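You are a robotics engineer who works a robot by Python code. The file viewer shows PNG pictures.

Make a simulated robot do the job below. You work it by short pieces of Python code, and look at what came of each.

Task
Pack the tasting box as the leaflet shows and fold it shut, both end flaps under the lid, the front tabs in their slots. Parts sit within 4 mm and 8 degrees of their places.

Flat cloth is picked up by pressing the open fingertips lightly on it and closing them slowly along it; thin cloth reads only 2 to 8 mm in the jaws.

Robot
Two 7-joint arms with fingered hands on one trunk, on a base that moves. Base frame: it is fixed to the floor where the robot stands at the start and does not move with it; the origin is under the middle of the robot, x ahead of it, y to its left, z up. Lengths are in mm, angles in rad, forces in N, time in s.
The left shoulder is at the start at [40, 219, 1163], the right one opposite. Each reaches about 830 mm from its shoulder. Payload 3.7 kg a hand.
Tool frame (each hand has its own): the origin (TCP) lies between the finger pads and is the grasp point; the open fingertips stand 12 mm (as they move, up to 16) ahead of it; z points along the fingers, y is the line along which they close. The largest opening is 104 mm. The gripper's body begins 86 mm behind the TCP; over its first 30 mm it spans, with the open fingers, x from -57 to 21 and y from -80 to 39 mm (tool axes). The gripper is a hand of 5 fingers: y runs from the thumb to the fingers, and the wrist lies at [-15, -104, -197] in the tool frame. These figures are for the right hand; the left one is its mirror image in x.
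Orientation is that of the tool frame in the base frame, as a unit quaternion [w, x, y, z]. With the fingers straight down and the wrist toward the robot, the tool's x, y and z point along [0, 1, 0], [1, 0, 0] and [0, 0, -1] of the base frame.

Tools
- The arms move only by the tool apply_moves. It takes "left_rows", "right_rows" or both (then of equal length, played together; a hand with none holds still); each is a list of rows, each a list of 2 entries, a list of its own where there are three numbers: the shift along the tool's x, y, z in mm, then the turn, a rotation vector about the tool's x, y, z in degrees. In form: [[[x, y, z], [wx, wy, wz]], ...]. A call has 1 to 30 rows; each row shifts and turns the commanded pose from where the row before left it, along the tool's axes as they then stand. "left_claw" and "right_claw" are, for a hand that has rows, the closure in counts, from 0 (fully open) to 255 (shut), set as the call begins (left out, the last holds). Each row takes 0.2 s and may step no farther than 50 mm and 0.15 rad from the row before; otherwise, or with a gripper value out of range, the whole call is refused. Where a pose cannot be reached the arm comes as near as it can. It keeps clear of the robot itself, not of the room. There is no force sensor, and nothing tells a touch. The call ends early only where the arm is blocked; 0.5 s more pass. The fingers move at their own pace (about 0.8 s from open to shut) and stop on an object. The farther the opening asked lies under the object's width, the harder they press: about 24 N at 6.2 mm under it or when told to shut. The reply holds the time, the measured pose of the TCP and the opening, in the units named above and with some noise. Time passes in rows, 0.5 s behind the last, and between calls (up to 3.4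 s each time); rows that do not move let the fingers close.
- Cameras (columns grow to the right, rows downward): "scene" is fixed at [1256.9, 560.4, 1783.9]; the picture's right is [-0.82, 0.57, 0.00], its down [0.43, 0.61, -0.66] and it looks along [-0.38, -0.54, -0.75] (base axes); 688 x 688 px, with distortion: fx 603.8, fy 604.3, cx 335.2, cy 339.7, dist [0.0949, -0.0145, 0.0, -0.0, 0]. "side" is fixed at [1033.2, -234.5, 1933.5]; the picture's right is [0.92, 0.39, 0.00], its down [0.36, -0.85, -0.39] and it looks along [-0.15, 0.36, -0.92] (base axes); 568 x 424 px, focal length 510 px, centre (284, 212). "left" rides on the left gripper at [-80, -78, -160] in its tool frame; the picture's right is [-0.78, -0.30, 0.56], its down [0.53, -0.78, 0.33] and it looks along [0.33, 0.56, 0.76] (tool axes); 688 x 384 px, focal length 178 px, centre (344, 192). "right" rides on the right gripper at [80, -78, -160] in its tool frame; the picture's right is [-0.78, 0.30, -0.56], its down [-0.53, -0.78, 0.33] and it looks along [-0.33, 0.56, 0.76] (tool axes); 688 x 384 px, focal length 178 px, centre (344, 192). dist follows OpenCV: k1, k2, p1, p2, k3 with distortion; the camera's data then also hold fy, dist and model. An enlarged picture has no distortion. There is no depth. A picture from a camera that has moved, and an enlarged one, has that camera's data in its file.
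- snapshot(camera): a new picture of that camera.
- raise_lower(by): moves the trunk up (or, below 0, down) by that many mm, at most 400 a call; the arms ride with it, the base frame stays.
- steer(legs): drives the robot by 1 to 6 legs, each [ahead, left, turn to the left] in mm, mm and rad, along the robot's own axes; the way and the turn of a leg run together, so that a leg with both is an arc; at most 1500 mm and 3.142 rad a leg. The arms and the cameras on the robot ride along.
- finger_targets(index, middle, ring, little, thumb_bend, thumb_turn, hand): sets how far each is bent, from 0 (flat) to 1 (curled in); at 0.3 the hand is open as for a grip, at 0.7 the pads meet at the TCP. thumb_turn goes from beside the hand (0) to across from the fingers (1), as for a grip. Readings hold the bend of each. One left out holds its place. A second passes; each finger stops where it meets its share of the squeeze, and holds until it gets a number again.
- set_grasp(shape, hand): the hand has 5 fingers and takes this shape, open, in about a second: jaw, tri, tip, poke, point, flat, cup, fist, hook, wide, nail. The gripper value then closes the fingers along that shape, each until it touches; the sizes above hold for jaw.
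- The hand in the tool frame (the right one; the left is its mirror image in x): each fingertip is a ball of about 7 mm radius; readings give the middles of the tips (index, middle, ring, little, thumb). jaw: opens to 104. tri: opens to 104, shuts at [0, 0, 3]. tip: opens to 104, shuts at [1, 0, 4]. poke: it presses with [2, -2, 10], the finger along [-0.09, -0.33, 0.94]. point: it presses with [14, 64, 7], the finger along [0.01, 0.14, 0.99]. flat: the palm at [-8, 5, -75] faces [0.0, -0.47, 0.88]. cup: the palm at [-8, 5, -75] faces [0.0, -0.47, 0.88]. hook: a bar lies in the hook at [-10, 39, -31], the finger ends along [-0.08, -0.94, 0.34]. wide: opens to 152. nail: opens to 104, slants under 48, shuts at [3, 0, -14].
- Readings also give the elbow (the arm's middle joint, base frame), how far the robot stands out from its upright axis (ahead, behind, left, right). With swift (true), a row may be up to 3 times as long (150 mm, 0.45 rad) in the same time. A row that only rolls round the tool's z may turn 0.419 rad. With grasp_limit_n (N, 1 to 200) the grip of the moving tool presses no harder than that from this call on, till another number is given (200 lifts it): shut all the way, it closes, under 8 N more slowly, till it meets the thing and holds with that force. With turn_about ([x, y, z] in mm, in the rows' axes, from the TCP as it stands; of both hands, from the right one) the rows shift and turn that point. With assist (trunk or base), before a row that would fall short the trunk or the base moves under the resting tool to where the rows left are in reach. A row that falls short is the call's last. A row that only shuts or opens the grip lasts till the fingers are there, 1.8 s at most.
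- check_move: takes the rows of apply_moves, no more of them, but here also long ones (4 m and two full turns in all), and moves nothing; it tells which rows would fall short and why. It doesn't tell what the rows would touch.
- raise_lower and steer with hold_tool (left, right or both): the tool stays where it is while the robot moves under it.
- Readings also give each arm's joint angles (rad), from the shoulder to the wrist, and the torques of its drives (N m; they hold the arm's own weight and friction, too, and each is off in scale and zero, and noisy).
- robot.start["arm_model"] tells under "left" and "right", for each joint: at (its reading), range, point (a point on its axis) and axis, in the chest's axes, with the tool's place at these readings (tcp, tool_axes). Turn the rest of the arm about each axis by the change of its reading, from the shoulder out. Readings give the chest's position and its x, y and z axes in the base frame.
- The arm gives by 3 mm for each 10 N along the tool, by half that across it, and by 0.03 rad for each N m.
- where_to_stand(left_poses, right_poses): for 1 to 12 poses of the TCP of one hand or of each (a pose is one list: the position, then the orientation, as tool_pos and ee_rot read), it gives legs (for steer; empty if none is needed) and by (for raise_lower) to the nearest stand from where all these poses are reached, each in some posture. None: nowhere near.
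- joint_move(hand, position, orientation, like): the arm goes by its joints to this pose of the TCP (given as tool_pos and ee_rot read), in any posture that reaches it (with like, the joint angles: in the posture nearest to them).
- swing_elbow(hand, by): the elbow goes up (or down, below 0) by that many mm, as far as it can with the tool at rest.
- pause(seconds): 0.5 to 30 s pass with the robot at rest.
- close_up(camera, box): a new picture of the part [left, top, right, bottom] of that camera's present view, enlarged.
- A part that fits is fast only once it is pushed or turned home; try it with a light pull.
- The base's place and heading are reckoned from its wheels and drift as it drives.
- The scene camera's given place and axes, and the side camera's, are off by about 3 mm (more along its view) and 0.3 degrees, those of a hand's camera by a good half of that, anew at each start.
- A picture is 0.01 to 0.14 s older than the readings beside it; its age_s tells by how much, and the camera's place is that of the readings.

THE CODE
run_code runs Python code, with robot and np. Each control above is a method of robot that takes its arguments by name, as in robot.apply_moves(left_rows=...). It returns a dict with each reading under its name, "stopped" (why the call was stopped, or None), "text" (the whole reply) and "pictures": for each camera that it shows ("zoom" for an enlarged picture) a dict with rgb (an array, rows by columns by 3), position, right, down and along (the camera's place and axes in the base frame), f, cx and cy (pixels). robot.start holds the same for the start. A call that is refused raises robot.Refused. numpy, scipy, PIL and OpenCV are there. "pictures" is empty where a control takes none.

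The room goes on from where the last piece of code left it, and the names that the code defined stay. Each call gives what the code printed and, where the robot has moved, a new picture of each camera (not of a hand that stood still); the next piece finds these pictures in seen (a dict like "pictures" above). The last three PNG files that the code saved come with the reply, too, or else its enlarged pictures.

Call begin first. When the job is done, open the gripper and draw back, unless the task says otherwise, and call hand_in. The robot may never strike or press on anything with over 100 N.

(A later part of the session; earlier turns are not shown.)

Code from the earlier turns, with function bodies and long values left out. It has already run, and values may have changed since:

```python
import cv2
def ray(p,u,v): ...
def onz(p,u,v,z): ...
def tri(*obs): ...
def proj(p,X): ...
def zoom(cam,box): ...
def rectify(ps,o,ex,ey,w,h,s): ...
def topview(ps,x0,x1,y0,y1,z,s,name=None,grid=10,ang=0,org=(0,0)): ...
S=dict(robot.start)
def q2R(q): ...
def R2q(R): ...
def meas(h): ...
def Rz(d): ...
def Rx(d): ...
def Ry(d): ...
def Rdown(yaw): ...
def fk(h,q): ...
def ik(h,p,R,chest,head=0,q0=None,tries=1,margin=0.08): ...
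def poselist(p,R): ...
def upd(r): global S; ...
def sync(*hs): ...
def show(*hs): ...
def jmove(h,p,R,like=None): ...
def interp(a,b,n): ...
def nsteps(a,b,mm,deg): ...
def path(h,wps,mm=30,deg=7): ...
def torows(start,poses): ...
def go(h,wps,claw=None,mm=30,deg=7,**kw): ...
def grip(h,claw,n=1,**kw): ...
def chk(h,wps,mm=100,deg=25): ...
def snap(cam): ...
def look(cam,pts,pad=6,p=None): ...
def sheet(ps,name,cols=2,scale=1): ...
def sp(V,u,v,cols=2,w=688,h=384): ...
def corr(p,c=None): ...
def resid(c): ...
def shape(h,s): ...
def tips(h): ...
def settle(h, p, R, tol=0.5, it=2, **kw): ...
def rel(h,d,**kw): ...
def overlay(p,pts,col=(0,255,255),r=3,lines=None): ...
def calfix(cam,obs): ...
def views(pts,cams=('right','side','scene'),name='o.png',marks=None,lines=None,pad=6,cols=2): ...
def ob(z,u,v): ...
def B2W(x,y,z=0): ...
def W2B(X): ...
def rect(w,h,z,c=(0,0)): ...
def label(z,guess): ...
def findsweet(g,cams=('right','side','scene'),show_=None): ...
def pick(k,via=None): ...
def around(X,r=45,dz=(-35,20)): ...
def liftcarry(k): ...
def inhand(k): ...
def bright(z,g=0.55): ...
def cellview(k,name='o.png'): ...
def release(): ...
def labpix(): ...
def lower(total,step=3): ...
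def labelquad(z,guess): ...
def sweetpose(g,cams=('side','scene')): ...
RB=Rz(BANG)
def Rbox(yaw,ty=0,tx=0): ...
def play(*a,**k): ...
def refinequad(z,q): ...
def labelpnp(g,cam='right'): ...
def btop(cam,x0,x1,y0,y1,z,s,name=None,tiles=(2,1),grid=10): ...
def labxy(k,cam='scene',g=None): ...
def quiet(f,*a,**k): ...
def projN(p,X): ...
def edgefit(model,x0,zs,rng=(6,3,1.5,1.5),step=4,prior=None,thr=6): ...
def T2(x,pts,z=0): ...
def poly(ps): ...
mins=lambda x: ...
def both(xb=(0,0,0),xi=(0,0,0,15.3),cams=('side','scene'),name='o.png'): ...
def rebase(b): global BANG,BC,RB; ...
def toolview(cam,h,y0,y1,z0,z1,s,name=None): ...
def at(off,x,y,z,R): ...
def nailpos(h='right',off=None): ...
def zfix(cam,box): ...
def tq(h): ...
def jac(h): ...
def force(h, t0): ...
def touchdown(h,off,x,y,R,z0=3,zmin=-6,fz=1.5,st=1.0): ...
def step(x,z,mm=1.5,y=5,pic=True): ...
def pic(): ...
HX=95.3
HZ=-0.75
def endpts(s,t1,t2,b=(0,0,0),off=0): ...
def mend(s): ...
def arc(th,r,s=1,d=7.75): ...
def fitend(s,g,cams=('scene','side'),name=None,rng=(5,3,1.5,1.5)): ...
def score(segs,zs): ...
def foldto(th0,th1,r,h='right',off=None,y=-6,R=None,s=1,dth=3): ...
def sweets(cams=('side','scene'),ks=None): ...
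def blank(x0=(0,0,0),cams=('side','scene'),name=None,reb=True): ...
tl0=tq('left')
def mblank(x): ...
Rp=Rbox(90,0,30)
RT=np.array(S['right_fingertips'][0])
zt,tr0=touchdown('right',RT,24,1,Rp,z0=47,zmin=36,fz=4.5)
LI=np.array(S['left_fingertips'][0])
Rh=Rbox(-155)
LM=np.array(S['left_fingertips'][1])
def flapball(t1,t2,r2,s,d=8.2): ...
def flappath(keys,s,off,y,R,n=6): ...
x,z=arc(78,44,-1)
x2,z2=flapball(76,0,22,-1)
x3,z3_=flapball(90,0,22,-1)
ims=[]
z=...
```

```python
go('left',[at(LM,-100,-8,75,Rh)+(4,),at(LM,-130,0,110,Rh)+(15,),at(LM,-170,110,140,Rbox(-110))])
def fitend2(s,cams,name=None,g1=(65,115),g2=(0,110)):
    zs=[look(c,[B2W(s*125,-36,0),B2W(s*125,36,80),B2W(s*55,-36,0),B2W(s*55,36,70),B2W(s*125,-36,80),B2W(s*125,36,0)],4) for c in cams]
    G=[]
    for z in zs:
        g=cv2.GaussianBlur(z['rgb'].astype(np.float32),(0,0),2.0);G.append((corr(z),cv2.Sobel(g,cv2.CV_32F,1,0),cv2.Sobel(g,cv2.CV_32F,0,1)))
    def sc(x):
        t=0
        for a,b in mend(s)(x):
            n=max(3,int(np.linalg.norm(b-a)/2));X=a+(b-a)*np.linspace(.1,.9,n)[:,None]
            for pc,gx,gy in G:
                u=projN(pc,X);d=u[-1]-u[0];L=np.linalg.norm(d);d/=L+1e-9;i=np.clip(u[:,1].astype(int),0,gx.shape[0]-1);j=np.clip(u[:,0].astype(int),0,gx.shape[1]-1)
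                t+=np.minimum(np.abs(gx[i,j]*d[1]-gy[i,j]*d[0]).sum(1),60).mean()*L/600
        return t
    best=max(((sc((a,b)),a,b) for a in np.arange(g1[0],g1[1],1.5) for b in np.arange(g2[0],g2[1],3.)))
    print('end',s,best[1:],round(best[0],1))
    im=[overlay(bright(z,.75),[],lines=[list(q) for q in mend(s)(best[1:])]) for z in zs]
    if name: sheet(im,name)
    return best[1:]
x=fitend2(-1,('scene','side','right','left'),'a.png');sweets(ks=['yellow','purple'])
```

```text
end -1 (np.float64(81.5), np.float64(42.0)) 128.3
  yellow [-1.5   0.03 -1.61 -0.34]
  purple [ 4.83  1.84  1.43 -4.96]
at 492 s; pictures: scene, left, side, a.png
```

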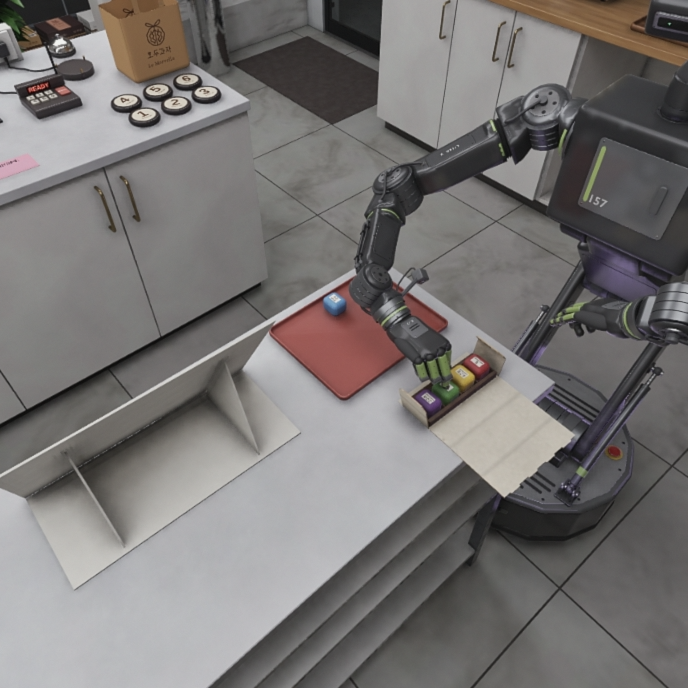

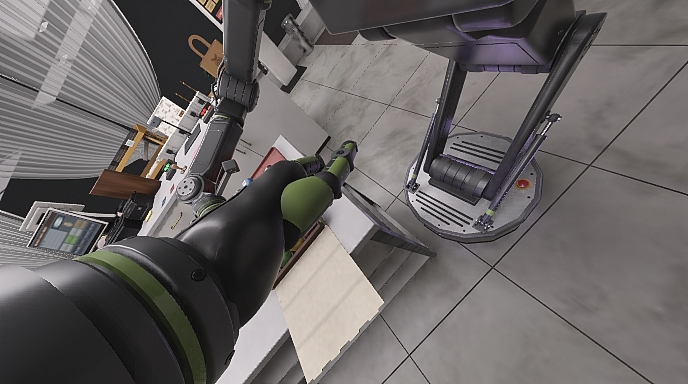

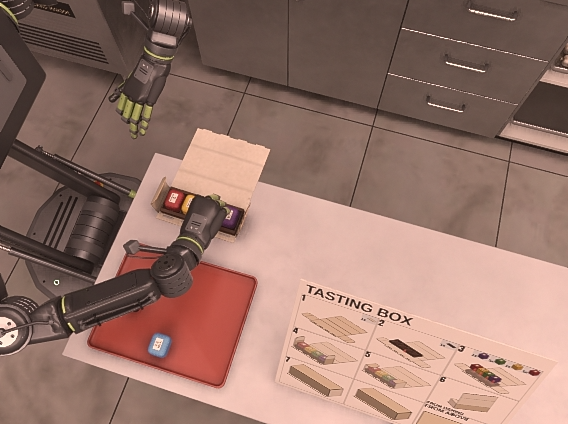

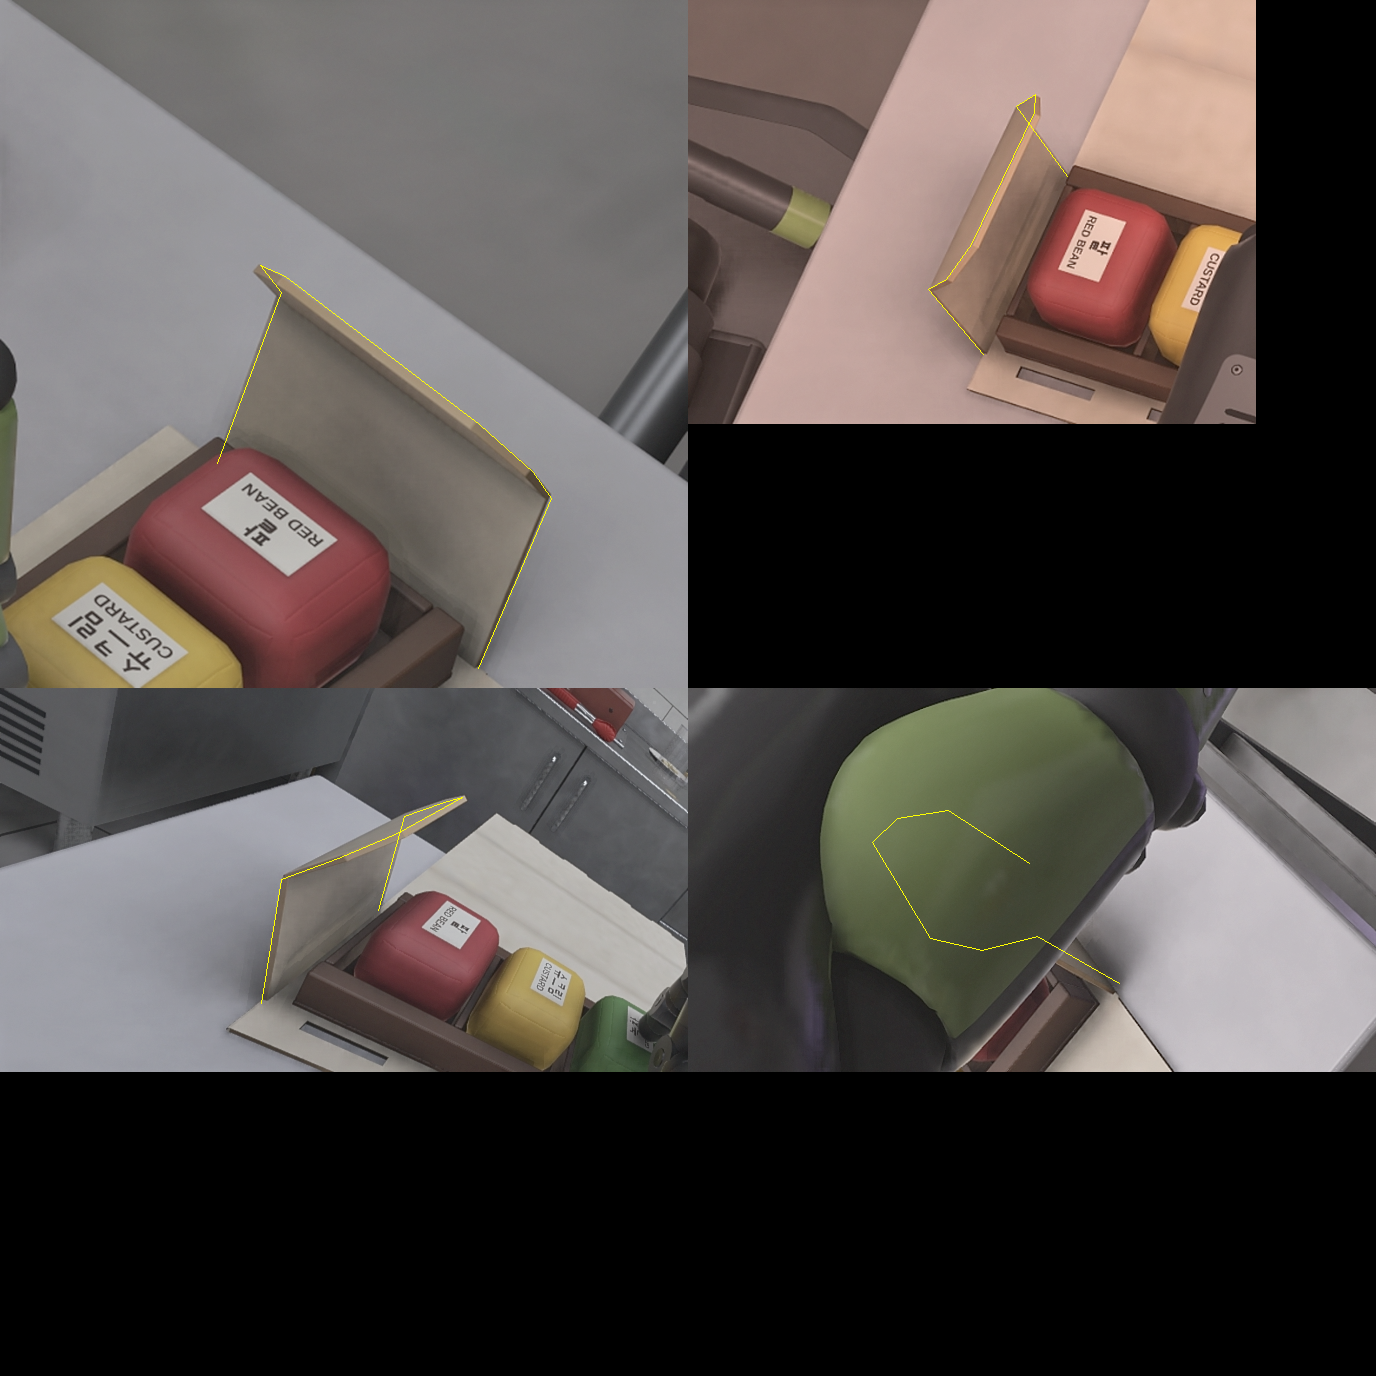

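```python
shape('left','poke');upd(robot.pause(seconds=3));print(S['left_fingertips'])
Rq=Rbox(-90,0,-35);print(Rq.T@RB)
LT=np.array(S['left_fingertips'][0])
go('left',[at(LT,-110,60,130,Rq),at(LT,-85.5,0,105,Rq),at(LT,-85.5,0,84,Rq)+(8,)]);upd(robot.pause(seconds=1));LT=np.array(S['left_fingertips'][0]);print(LT,nailpos('left',LT));tl0=tq('left')
EP=[B2W(-120,-40,0),B2W(-120,40,95),B2W(-50,-40,0),B2W(-50,40,80)]
V=views(EP,cams=('right','left','scene'),marks=tips('left')[:1],lines=[list(s) for s in mend(-1)((81.5,42))])
```

```text
[[-2.7, 0.7, 2.5], [9.4, -3.1, -47.1], [24.5, -7.4, -56.1], [36.7, -8.5, -61.6], [-6.1, -3.1, -40.5]]
[[ 1.    0.   -0.  ]
 [ 0.   -0.82  0.57]
 [-0.   -0.57 -0.82]]
[-2.7  0.7  2.5] [-87.44   0.61  83.96]
at 500 s; pictures: scene, left, side, o.png
```

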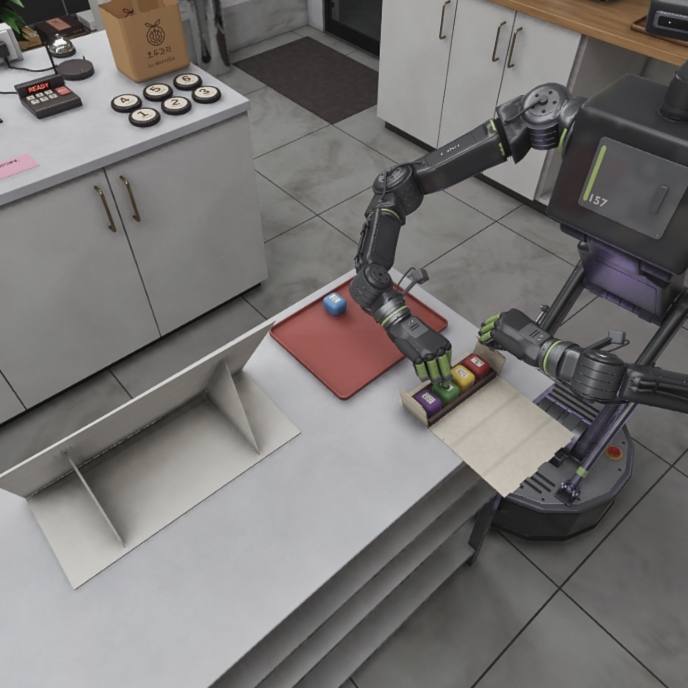

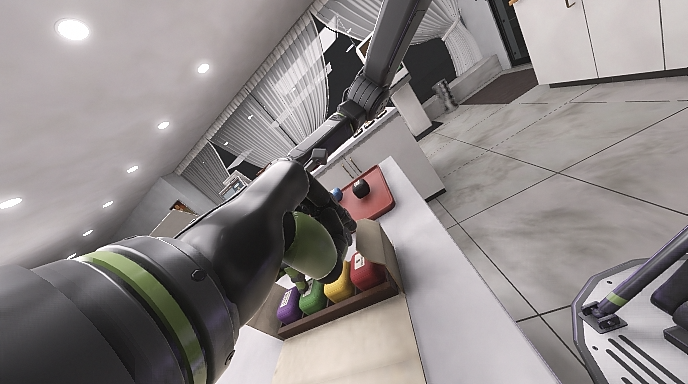

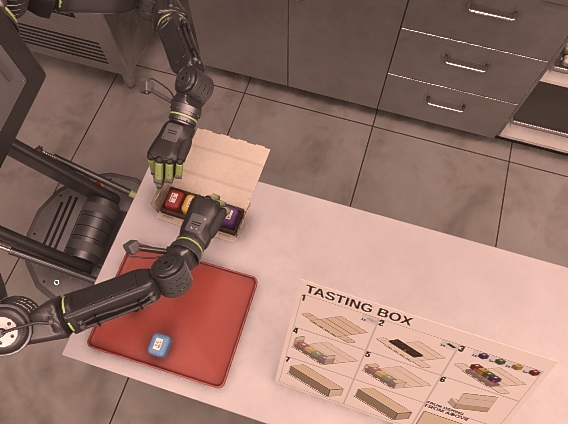

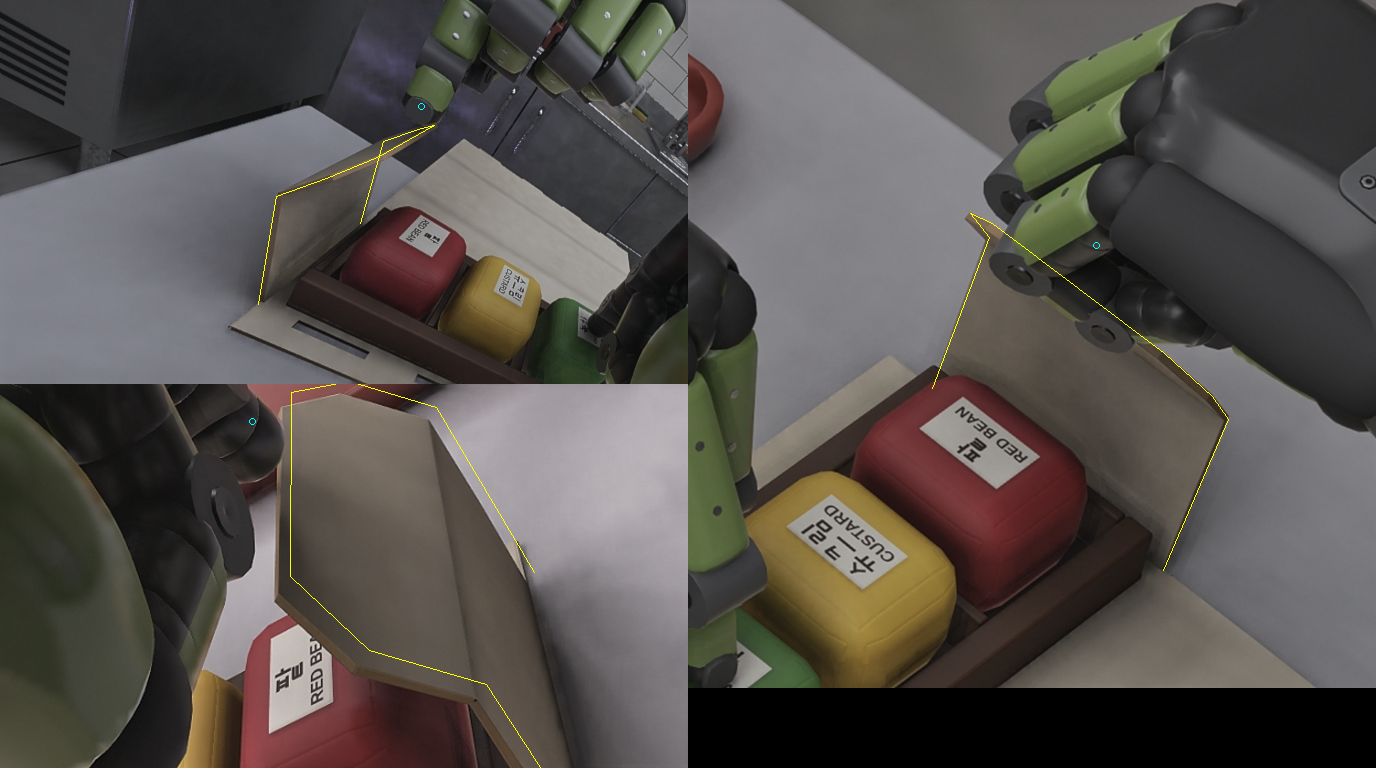

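```python
show('left'); show('right')
print(force('right',tr0), force('left',tl0))
```

```text
left [592.7 104.2 937.6] err [-2.   0.4 -0. ] [ 0.   0.1 -0.1] w 0.0 q [0.977, 0.642, -1.168, 1.754, 2.117, -0.784, -1.08] el [376.2, 505.3, 1021.0]
right [706.5 109.5 893.5] err [2.8 1.1 0.8] [ 0.4  0.2 -0.2] w 0.0 q [0.967, 0.646, -1.07, 1.379, 2.154, -0.929, -1.243] el [515.7, -275.7, 1021.3]
[ 0.7  -1.07  5.92] [0. 0. 0.]
at 500 s; pictures: none, as the robot has not moved
```

```python
V=views([B2W(-130,-45,0),B2W(-130,45,100),B2W(-50,-45,0),B2W(-50,45,100),B2W(-130,45,0),B2W(-130,-45,100)],cams=('left','side','scene'),marks=[B2W(*nailpos('left',LT))])
print(nailpos('left',LT))
print(HX,HZ)
```

```text
[-87.44   0.61  83.96]
95.3 -0.75
at 500 s; pictures: o.png
```

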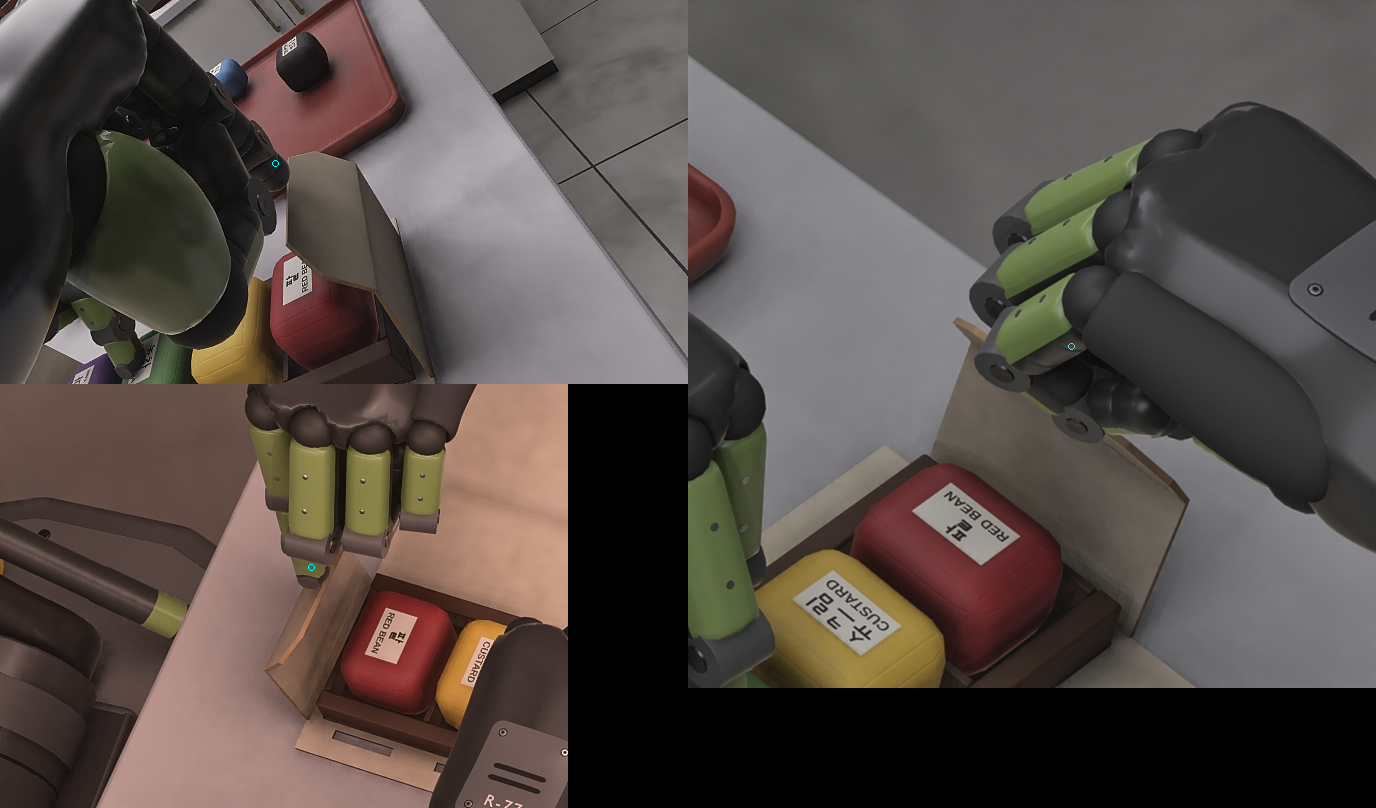

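```python
go('left',[at(LT,-85,0,79,Rq)+(5,),at(LT,-81,0,66,Rq)+(3,)])
print(nailpos('left',LT),force('left',tl0),force('right',tr0))
NE=[B2W(-130,-45,0),B2W(-130,45,90),B2W(-50,-45,0),B2W(-50,45,90),B2W(-130,45,0),B2W(-130,-45,90)]
V=views(NE,cams=('left','side','scene'),marks=[B2W(*nailpos('left',LT))])
```

```text
[-82.39   1.01  65.75] [ 0.71 -1.47  0.32] [ 0.97 -1.47  5.88]
at 502 s; pictures: scene, left, side, o.png
```

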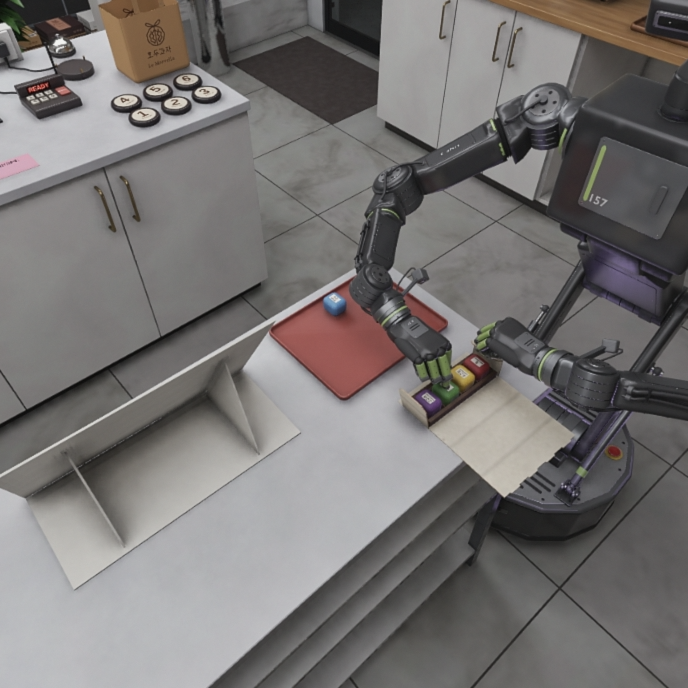

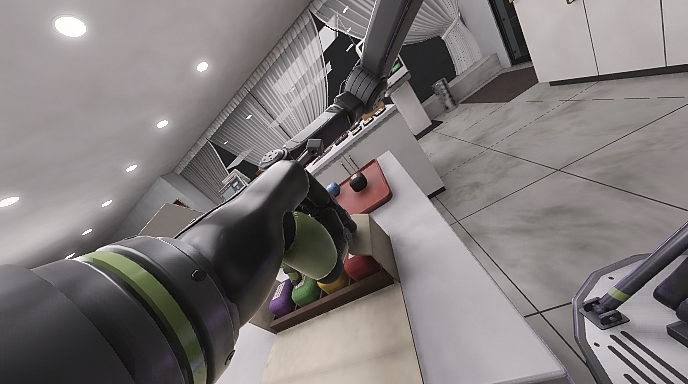

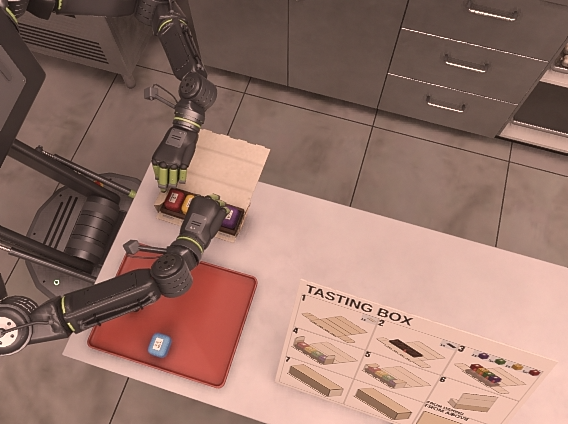

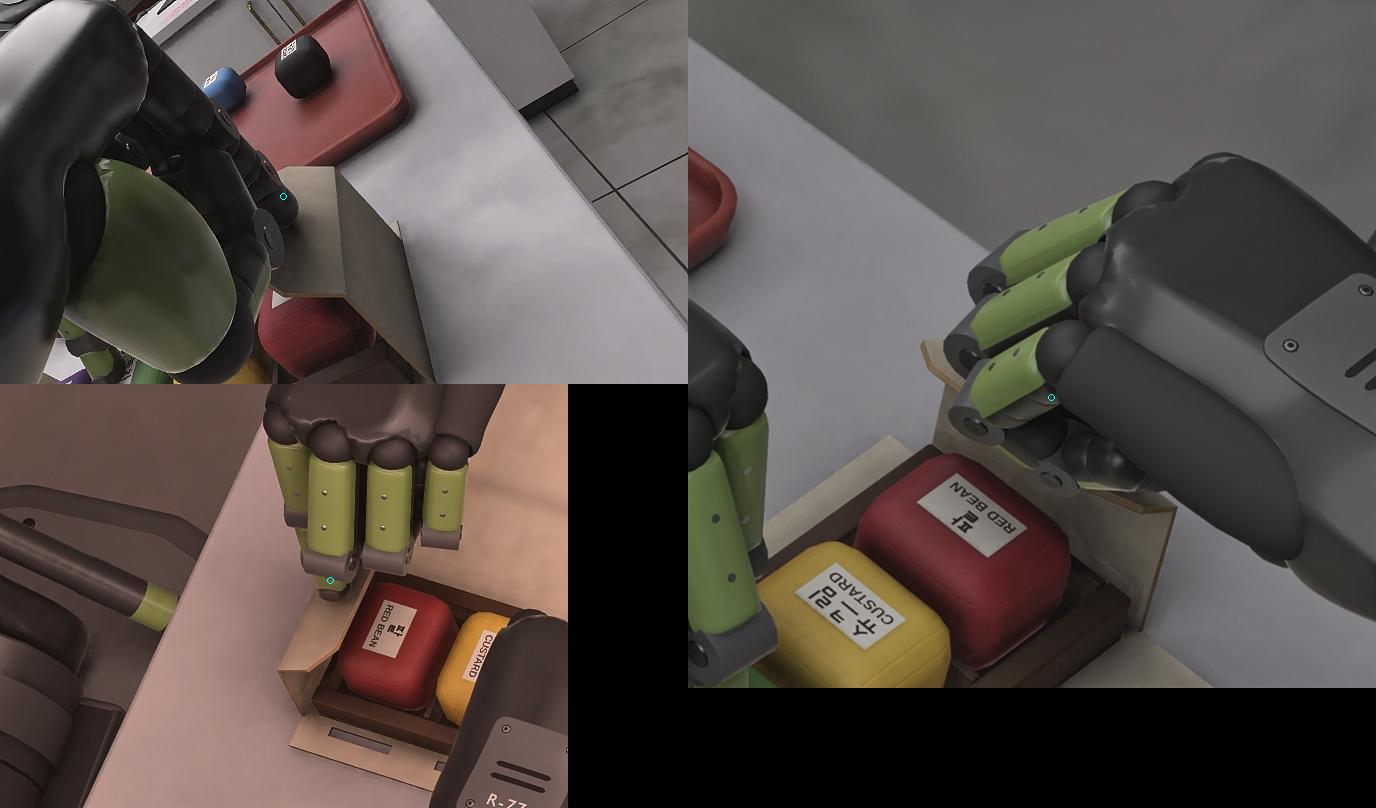

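```python
print(fitend2(-1,('side','scene','left')))
go('left',[at(LT,-78.5,0,58,Rq)+(3,)])
print(nailpos('left',LT),force('left',tl0),force('right',tr0))
print(fitend2(-1,('side','scene','left'),'e.png',g1=(60,105),g2=(40,125)))
```

```text
end -1 (np.float64(95.0), np.float64(48.0)) 89.0
(np.float64(95.0), np.float64(48.0))
[-78.92  -2.08  58.05] [-0.18  1.23  1.17] [ 0.82 -0.77  5.53]
end -1 (np.float64(100.5), np.float64(55.0)) 78.9
(np.float64(100.5), np.float64(55.0))
at 504 s; pictures: scene, left, side, e.png
```

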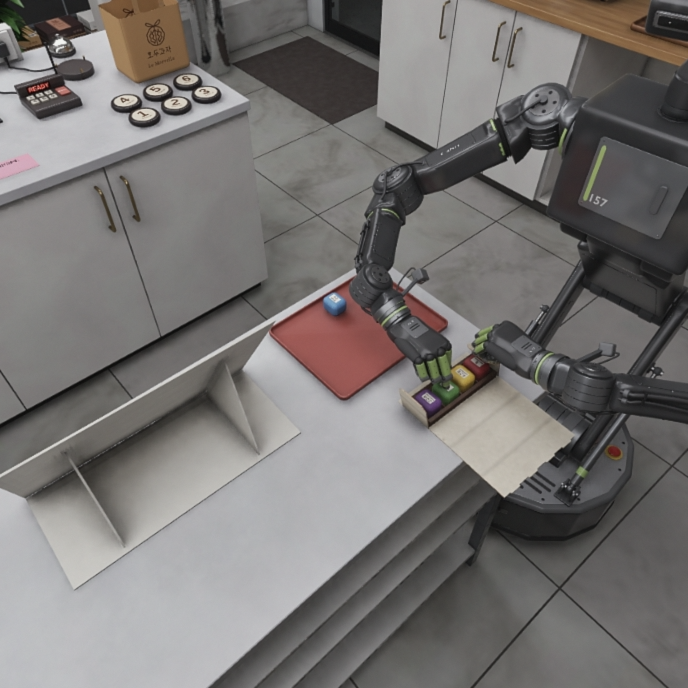

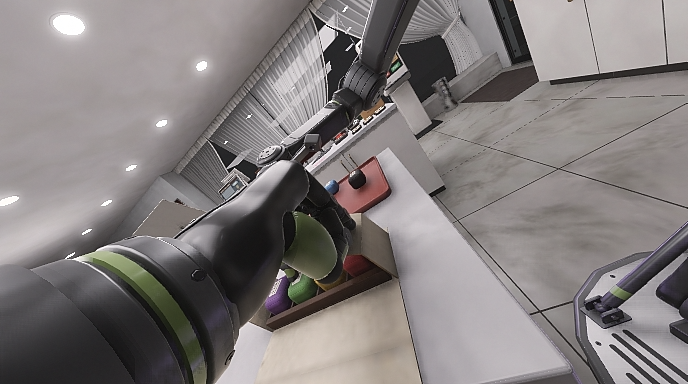

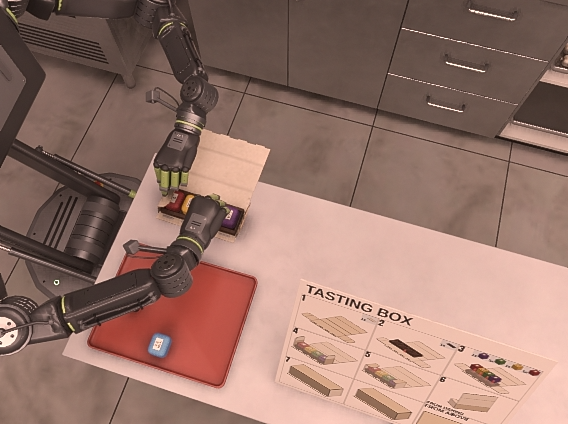

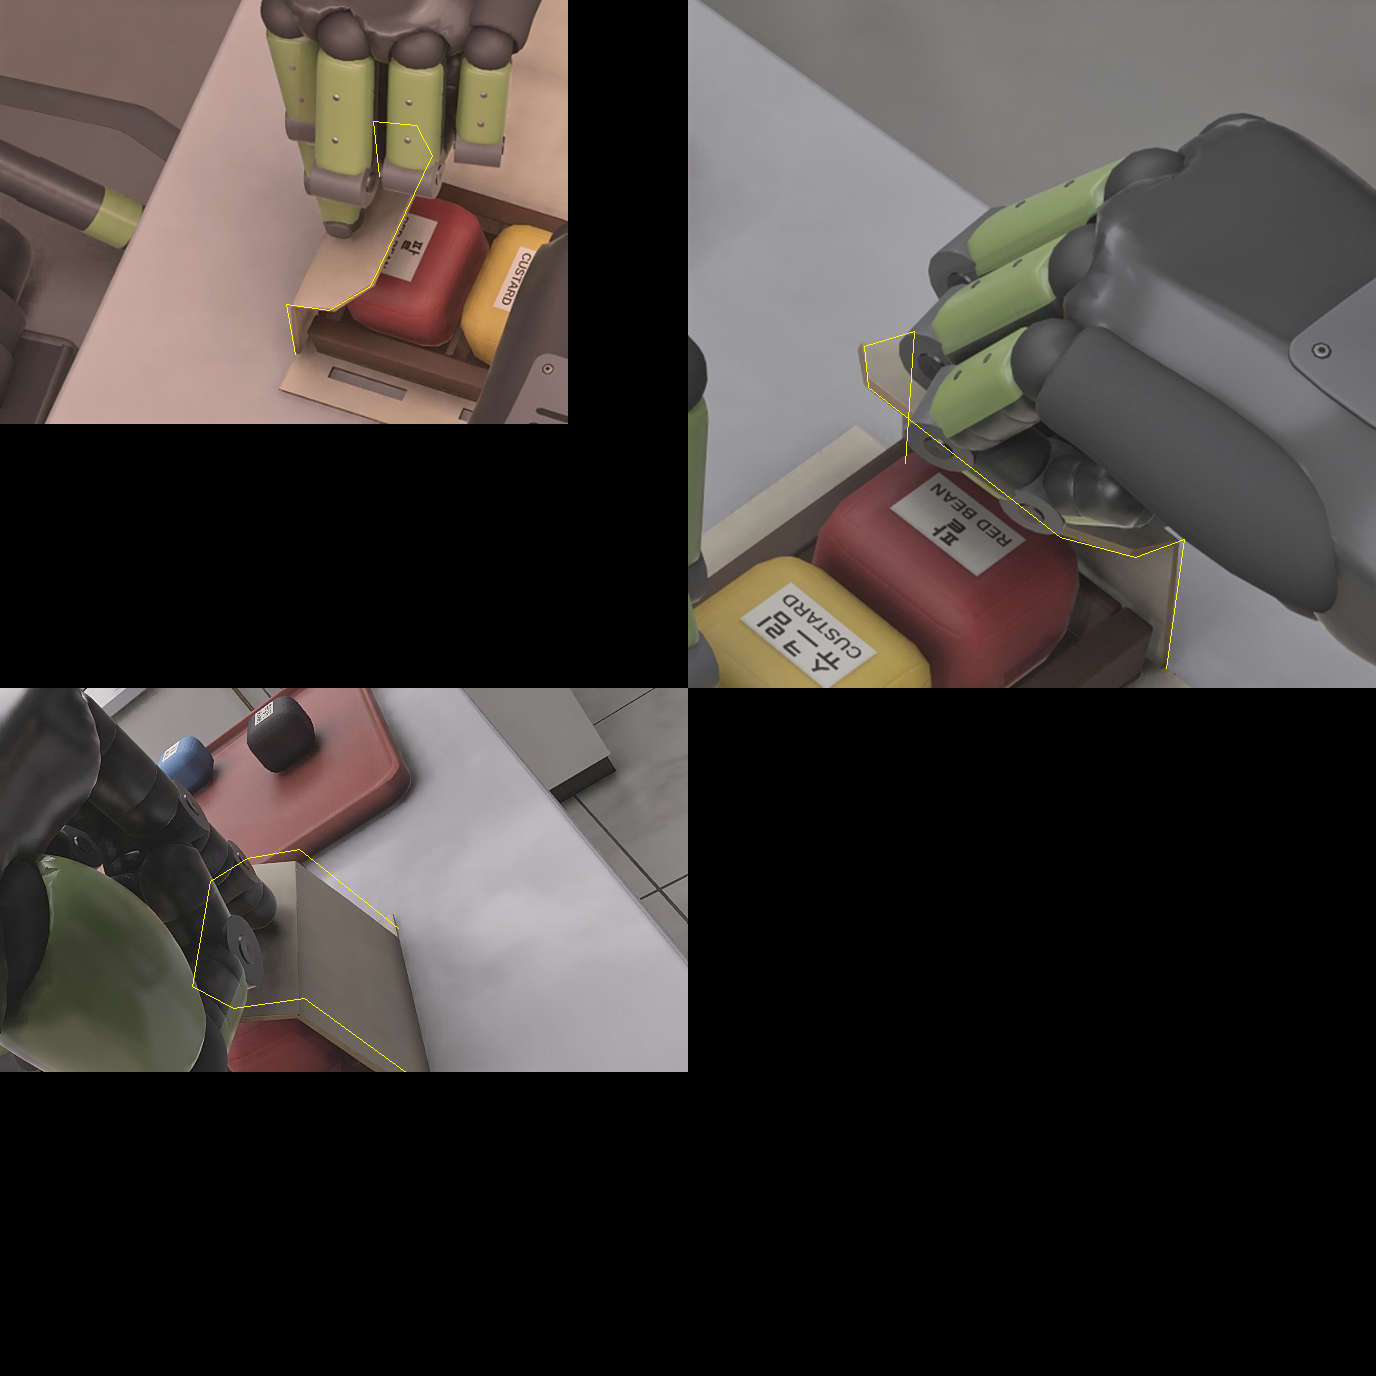

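```python
go('left',[at(LT,-80,0,70,Rq)+(4,)]+flappath([(92,48,25),(101,55,25),(100,80,24)],-1,LT,0,Rq,n=5))
print(nailpos('left',LT),force('left',tl0),force('right',tr0))
print(fitend2(-1,('side','scene'),'e.png',g1=(70,110),g2=(40,125)))
```

```text
[-64.28   0.37  55.25] [0.15 1.08 1.13] [ 0.75 -0.73  5.28]
end -1 (np.float64(106.0), np.float64(70.0)) 59.2
(np.float64(106.0), np.float64(70.0))
at 508 s; pictures: scene, left, side, e.png
```

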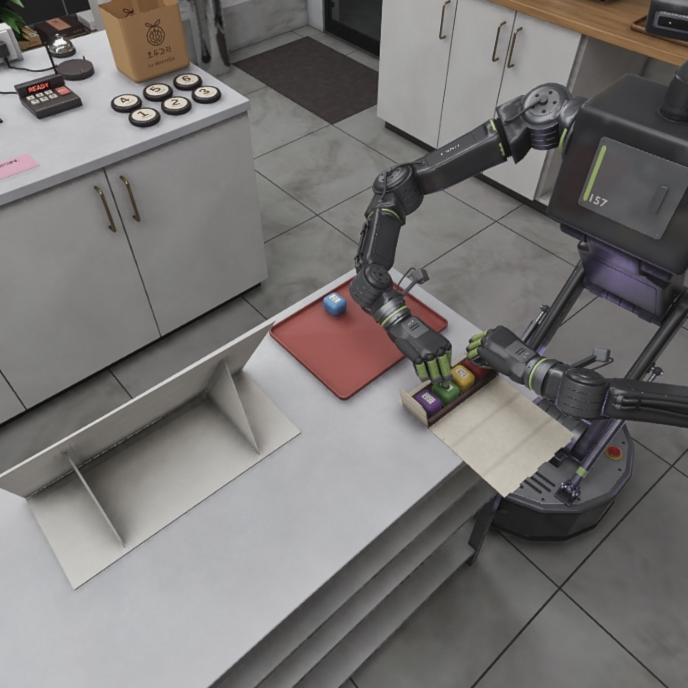

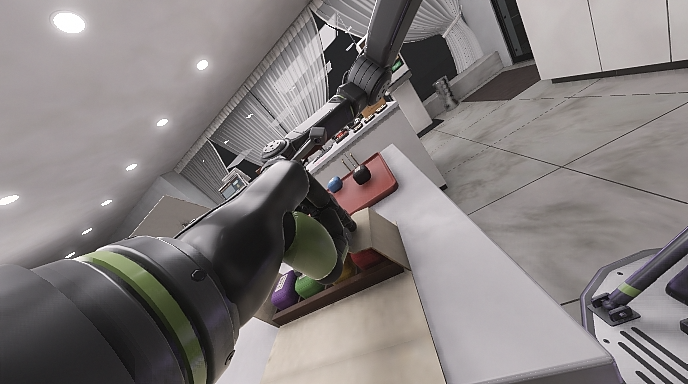

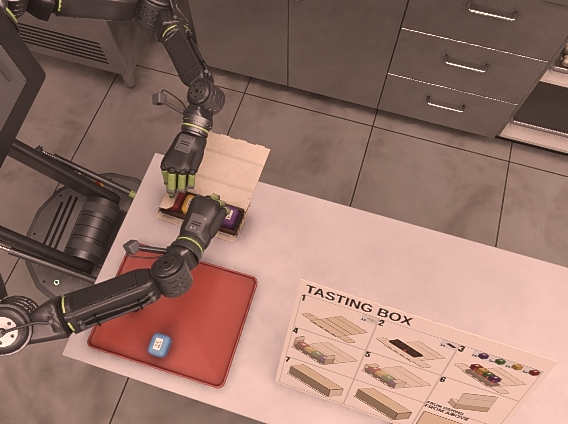

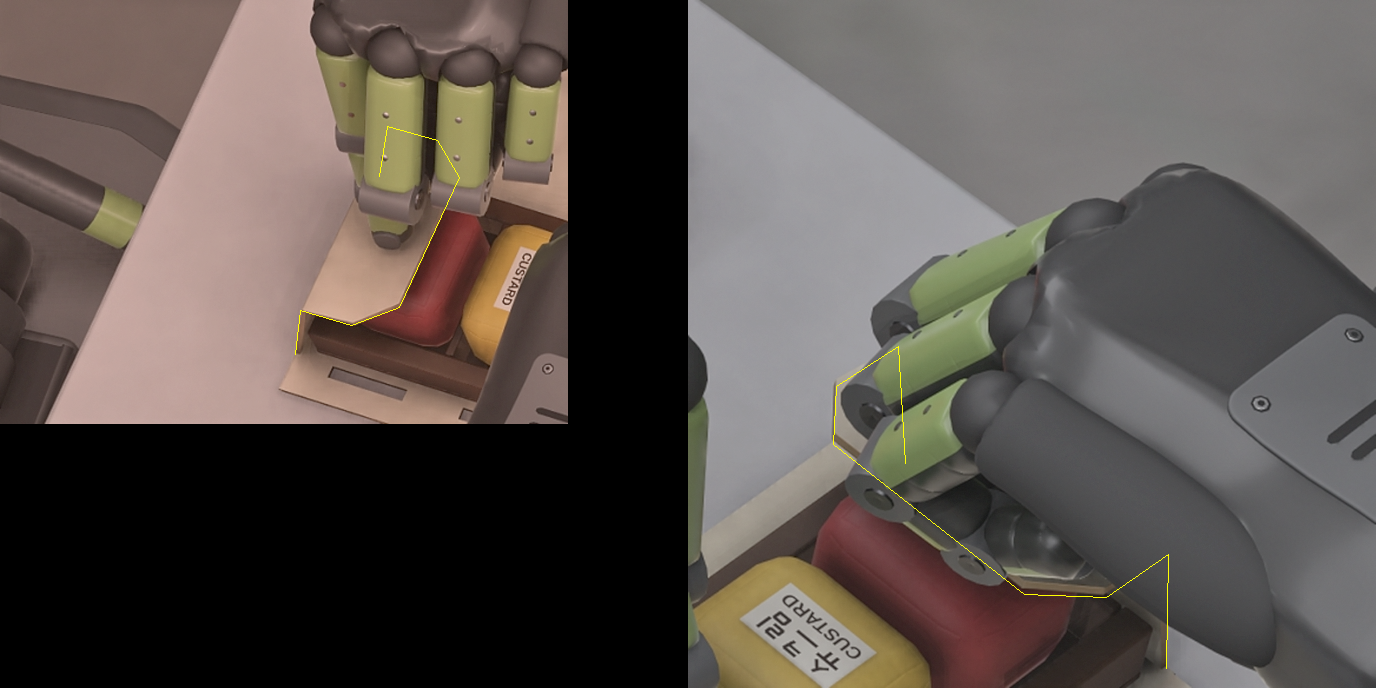

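```python
go('left',[at(LT,x,0,z,Rq)+(2.5,) for x,z in [(-66.5,51),(-75.5,50),(-83,49.5)]])
print(nailpos('left',LT),force('left',tl0),force('right',tr0))
print(fitend2(-1,('side','scene'),'e.png',g1=(70,110),g2=(60,130)))
```

```text
[-83.51  -2.92  50.85] [ 1.22 -1.17  3.75] [ 0.6  -1.02  5.41]
end -1 (np.float64(91.0), np.float64(99.0)) 86.2
(np.float64(91.0), np.float64(99.0))
at 510 s; pictures: scene, left, side, e.png
```

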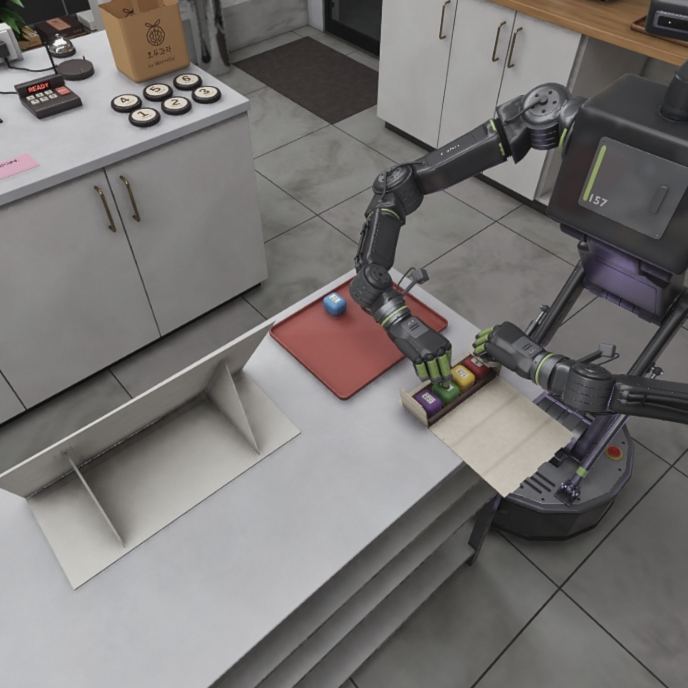

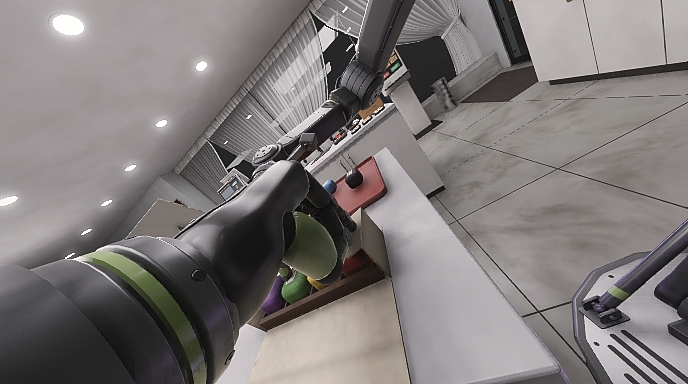

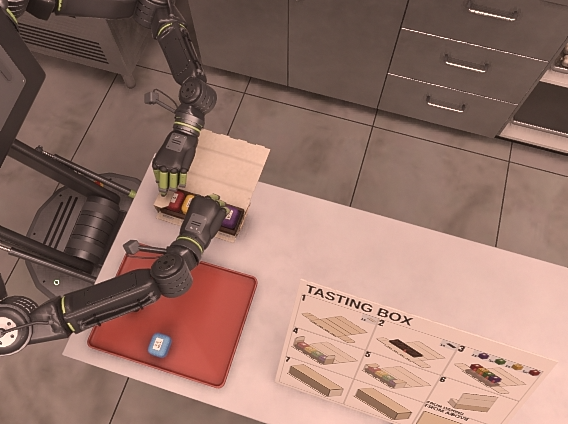

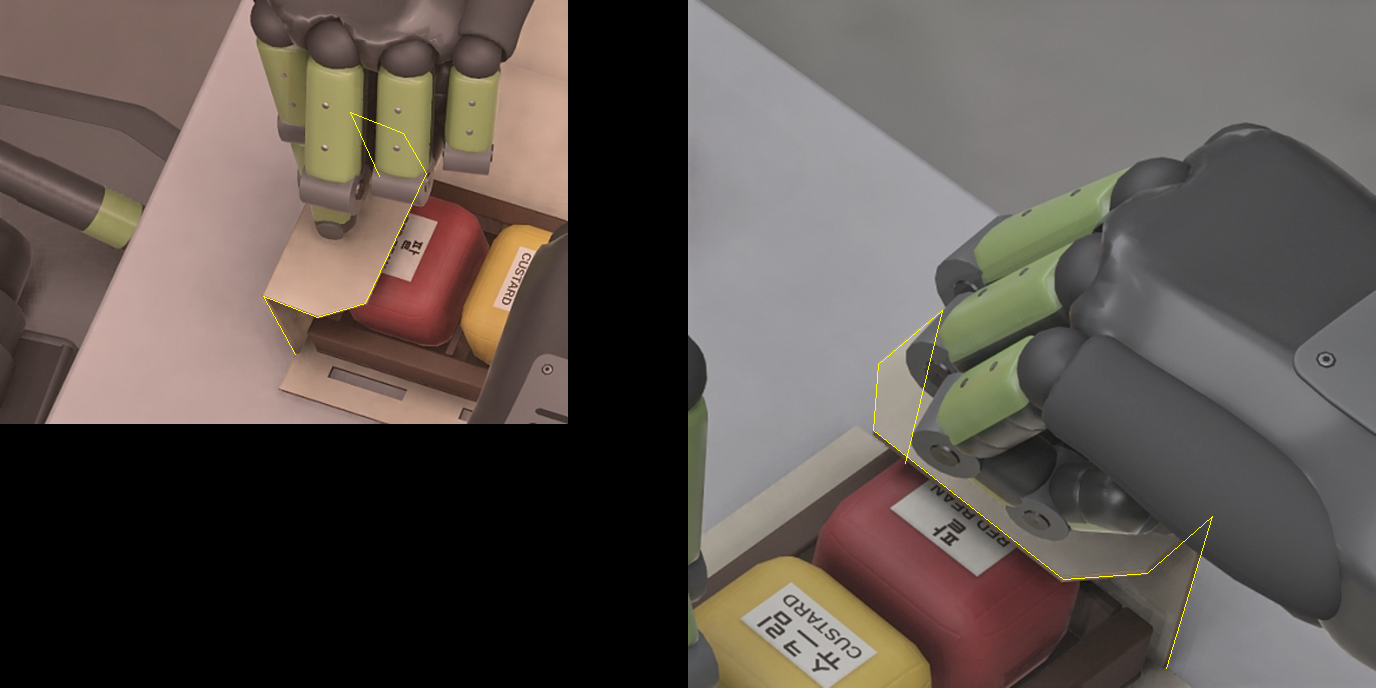

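```python
go('left',[at(LT,x,0,z,Rq)+(2,) for x,z in [(-85,48),(-89,47.7)]])
print(nailpos('left',LT),force('left',tl0),force('right',tr0))
print(fitend2(-1,('side','scene'),None,g1=(70,110),g2=(60,130)))
go('left',[at(LT,-88,0,58,Rq)+(3,),at(LT,-90,0,85,Rq)+(8,),at(LT,-110,60,130,Rq)+(25,)])
print(fitend2(-1,('side','scene'),'e.png',g1=(70,110),g2=(50,130)))
```

```text
[-89.95  -0.6   49.56] [ 1.14 -0.46  3.84] [ 0.68 -0.34  5.07]
end -1 (np.float64(83.5), np.float64(111.0)) 91.0
(np.float64(83.5), np.float64(111.0))
end -1 (np.float64(82.0), np.float64(77.0)) 85.8
(np.float64(82.0), np.float64(77.0))
at 515 s; pictures: scene, left, side, e.png
```

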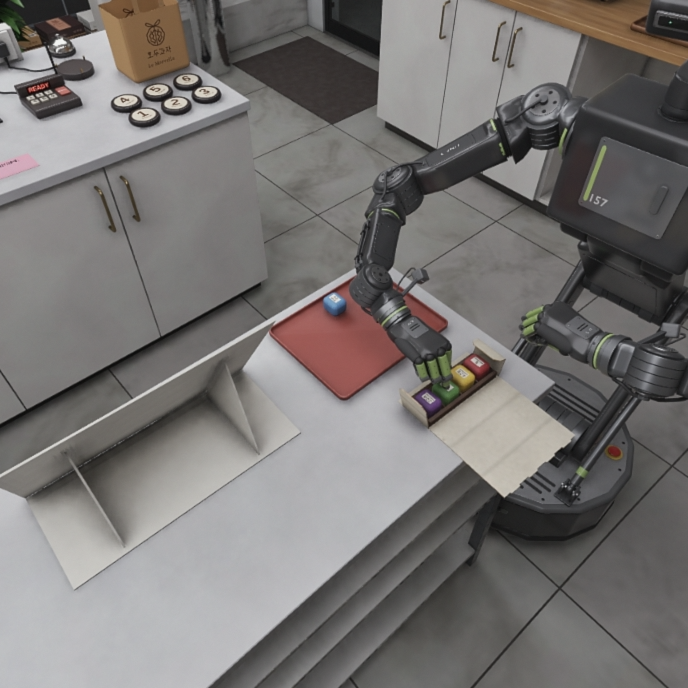

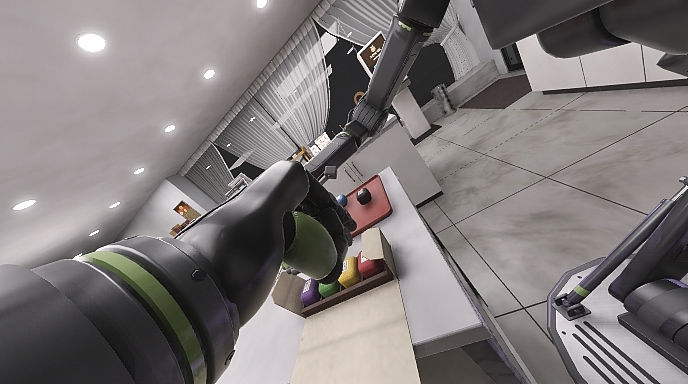

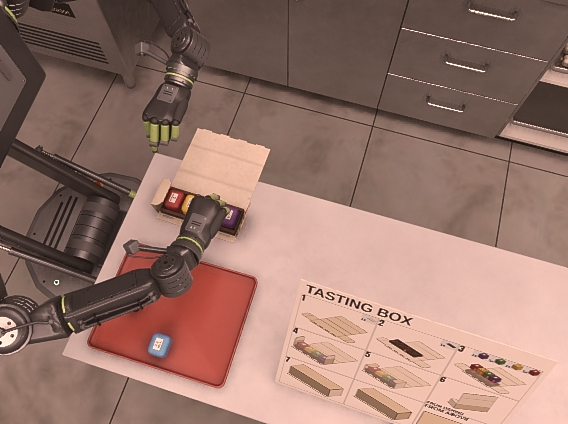

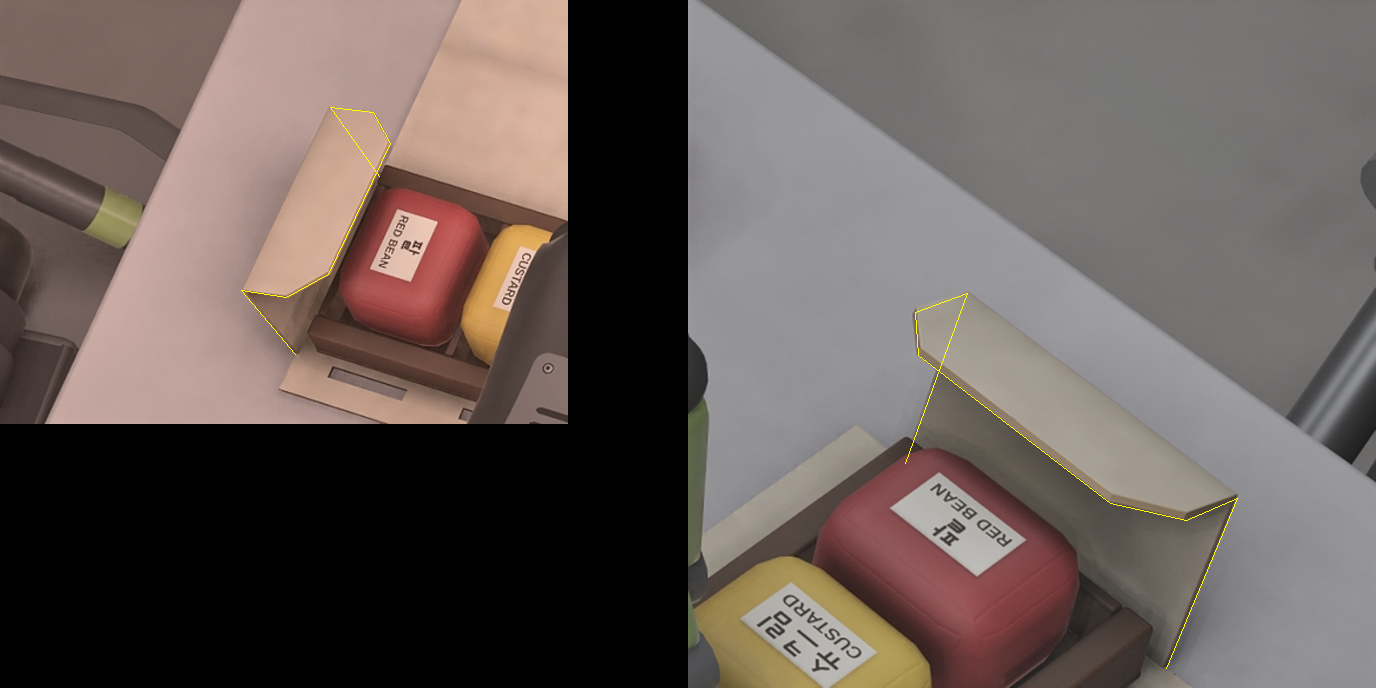

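```python
go('right',[at(RT,24,1,48,Rp)+(3,),at(RT,24,-10,90,Rp)+(15,),at(RT,-60,-130,150,Rp)+(30,)])
blank(name='b.png')
sweets()
print(fitend2(1,('side','scene'),'e.png',g1=(65,95),g2=(-9,30)))
```

```text
blank [ 0.29 -0.    0.18] 0.95
box frame [677.66 108.34 852.  ] 4.7303786794440095
  red [ 3.17  0.14 -0.31  0.07]
  yellow [ 1.03  0.45 -0.13 -0.21]
  green [ 0.86  2.73 -0.01  1.1 ]
  purple [2.15 1.41 0.08 0.28]
end 1 (np.float64(74.0), np.float64(3.0)) 77.4
(np.float64(74.0), np.float64(3.0))
at 517 s; pictures: scene, right, side, b.png, e.png
```

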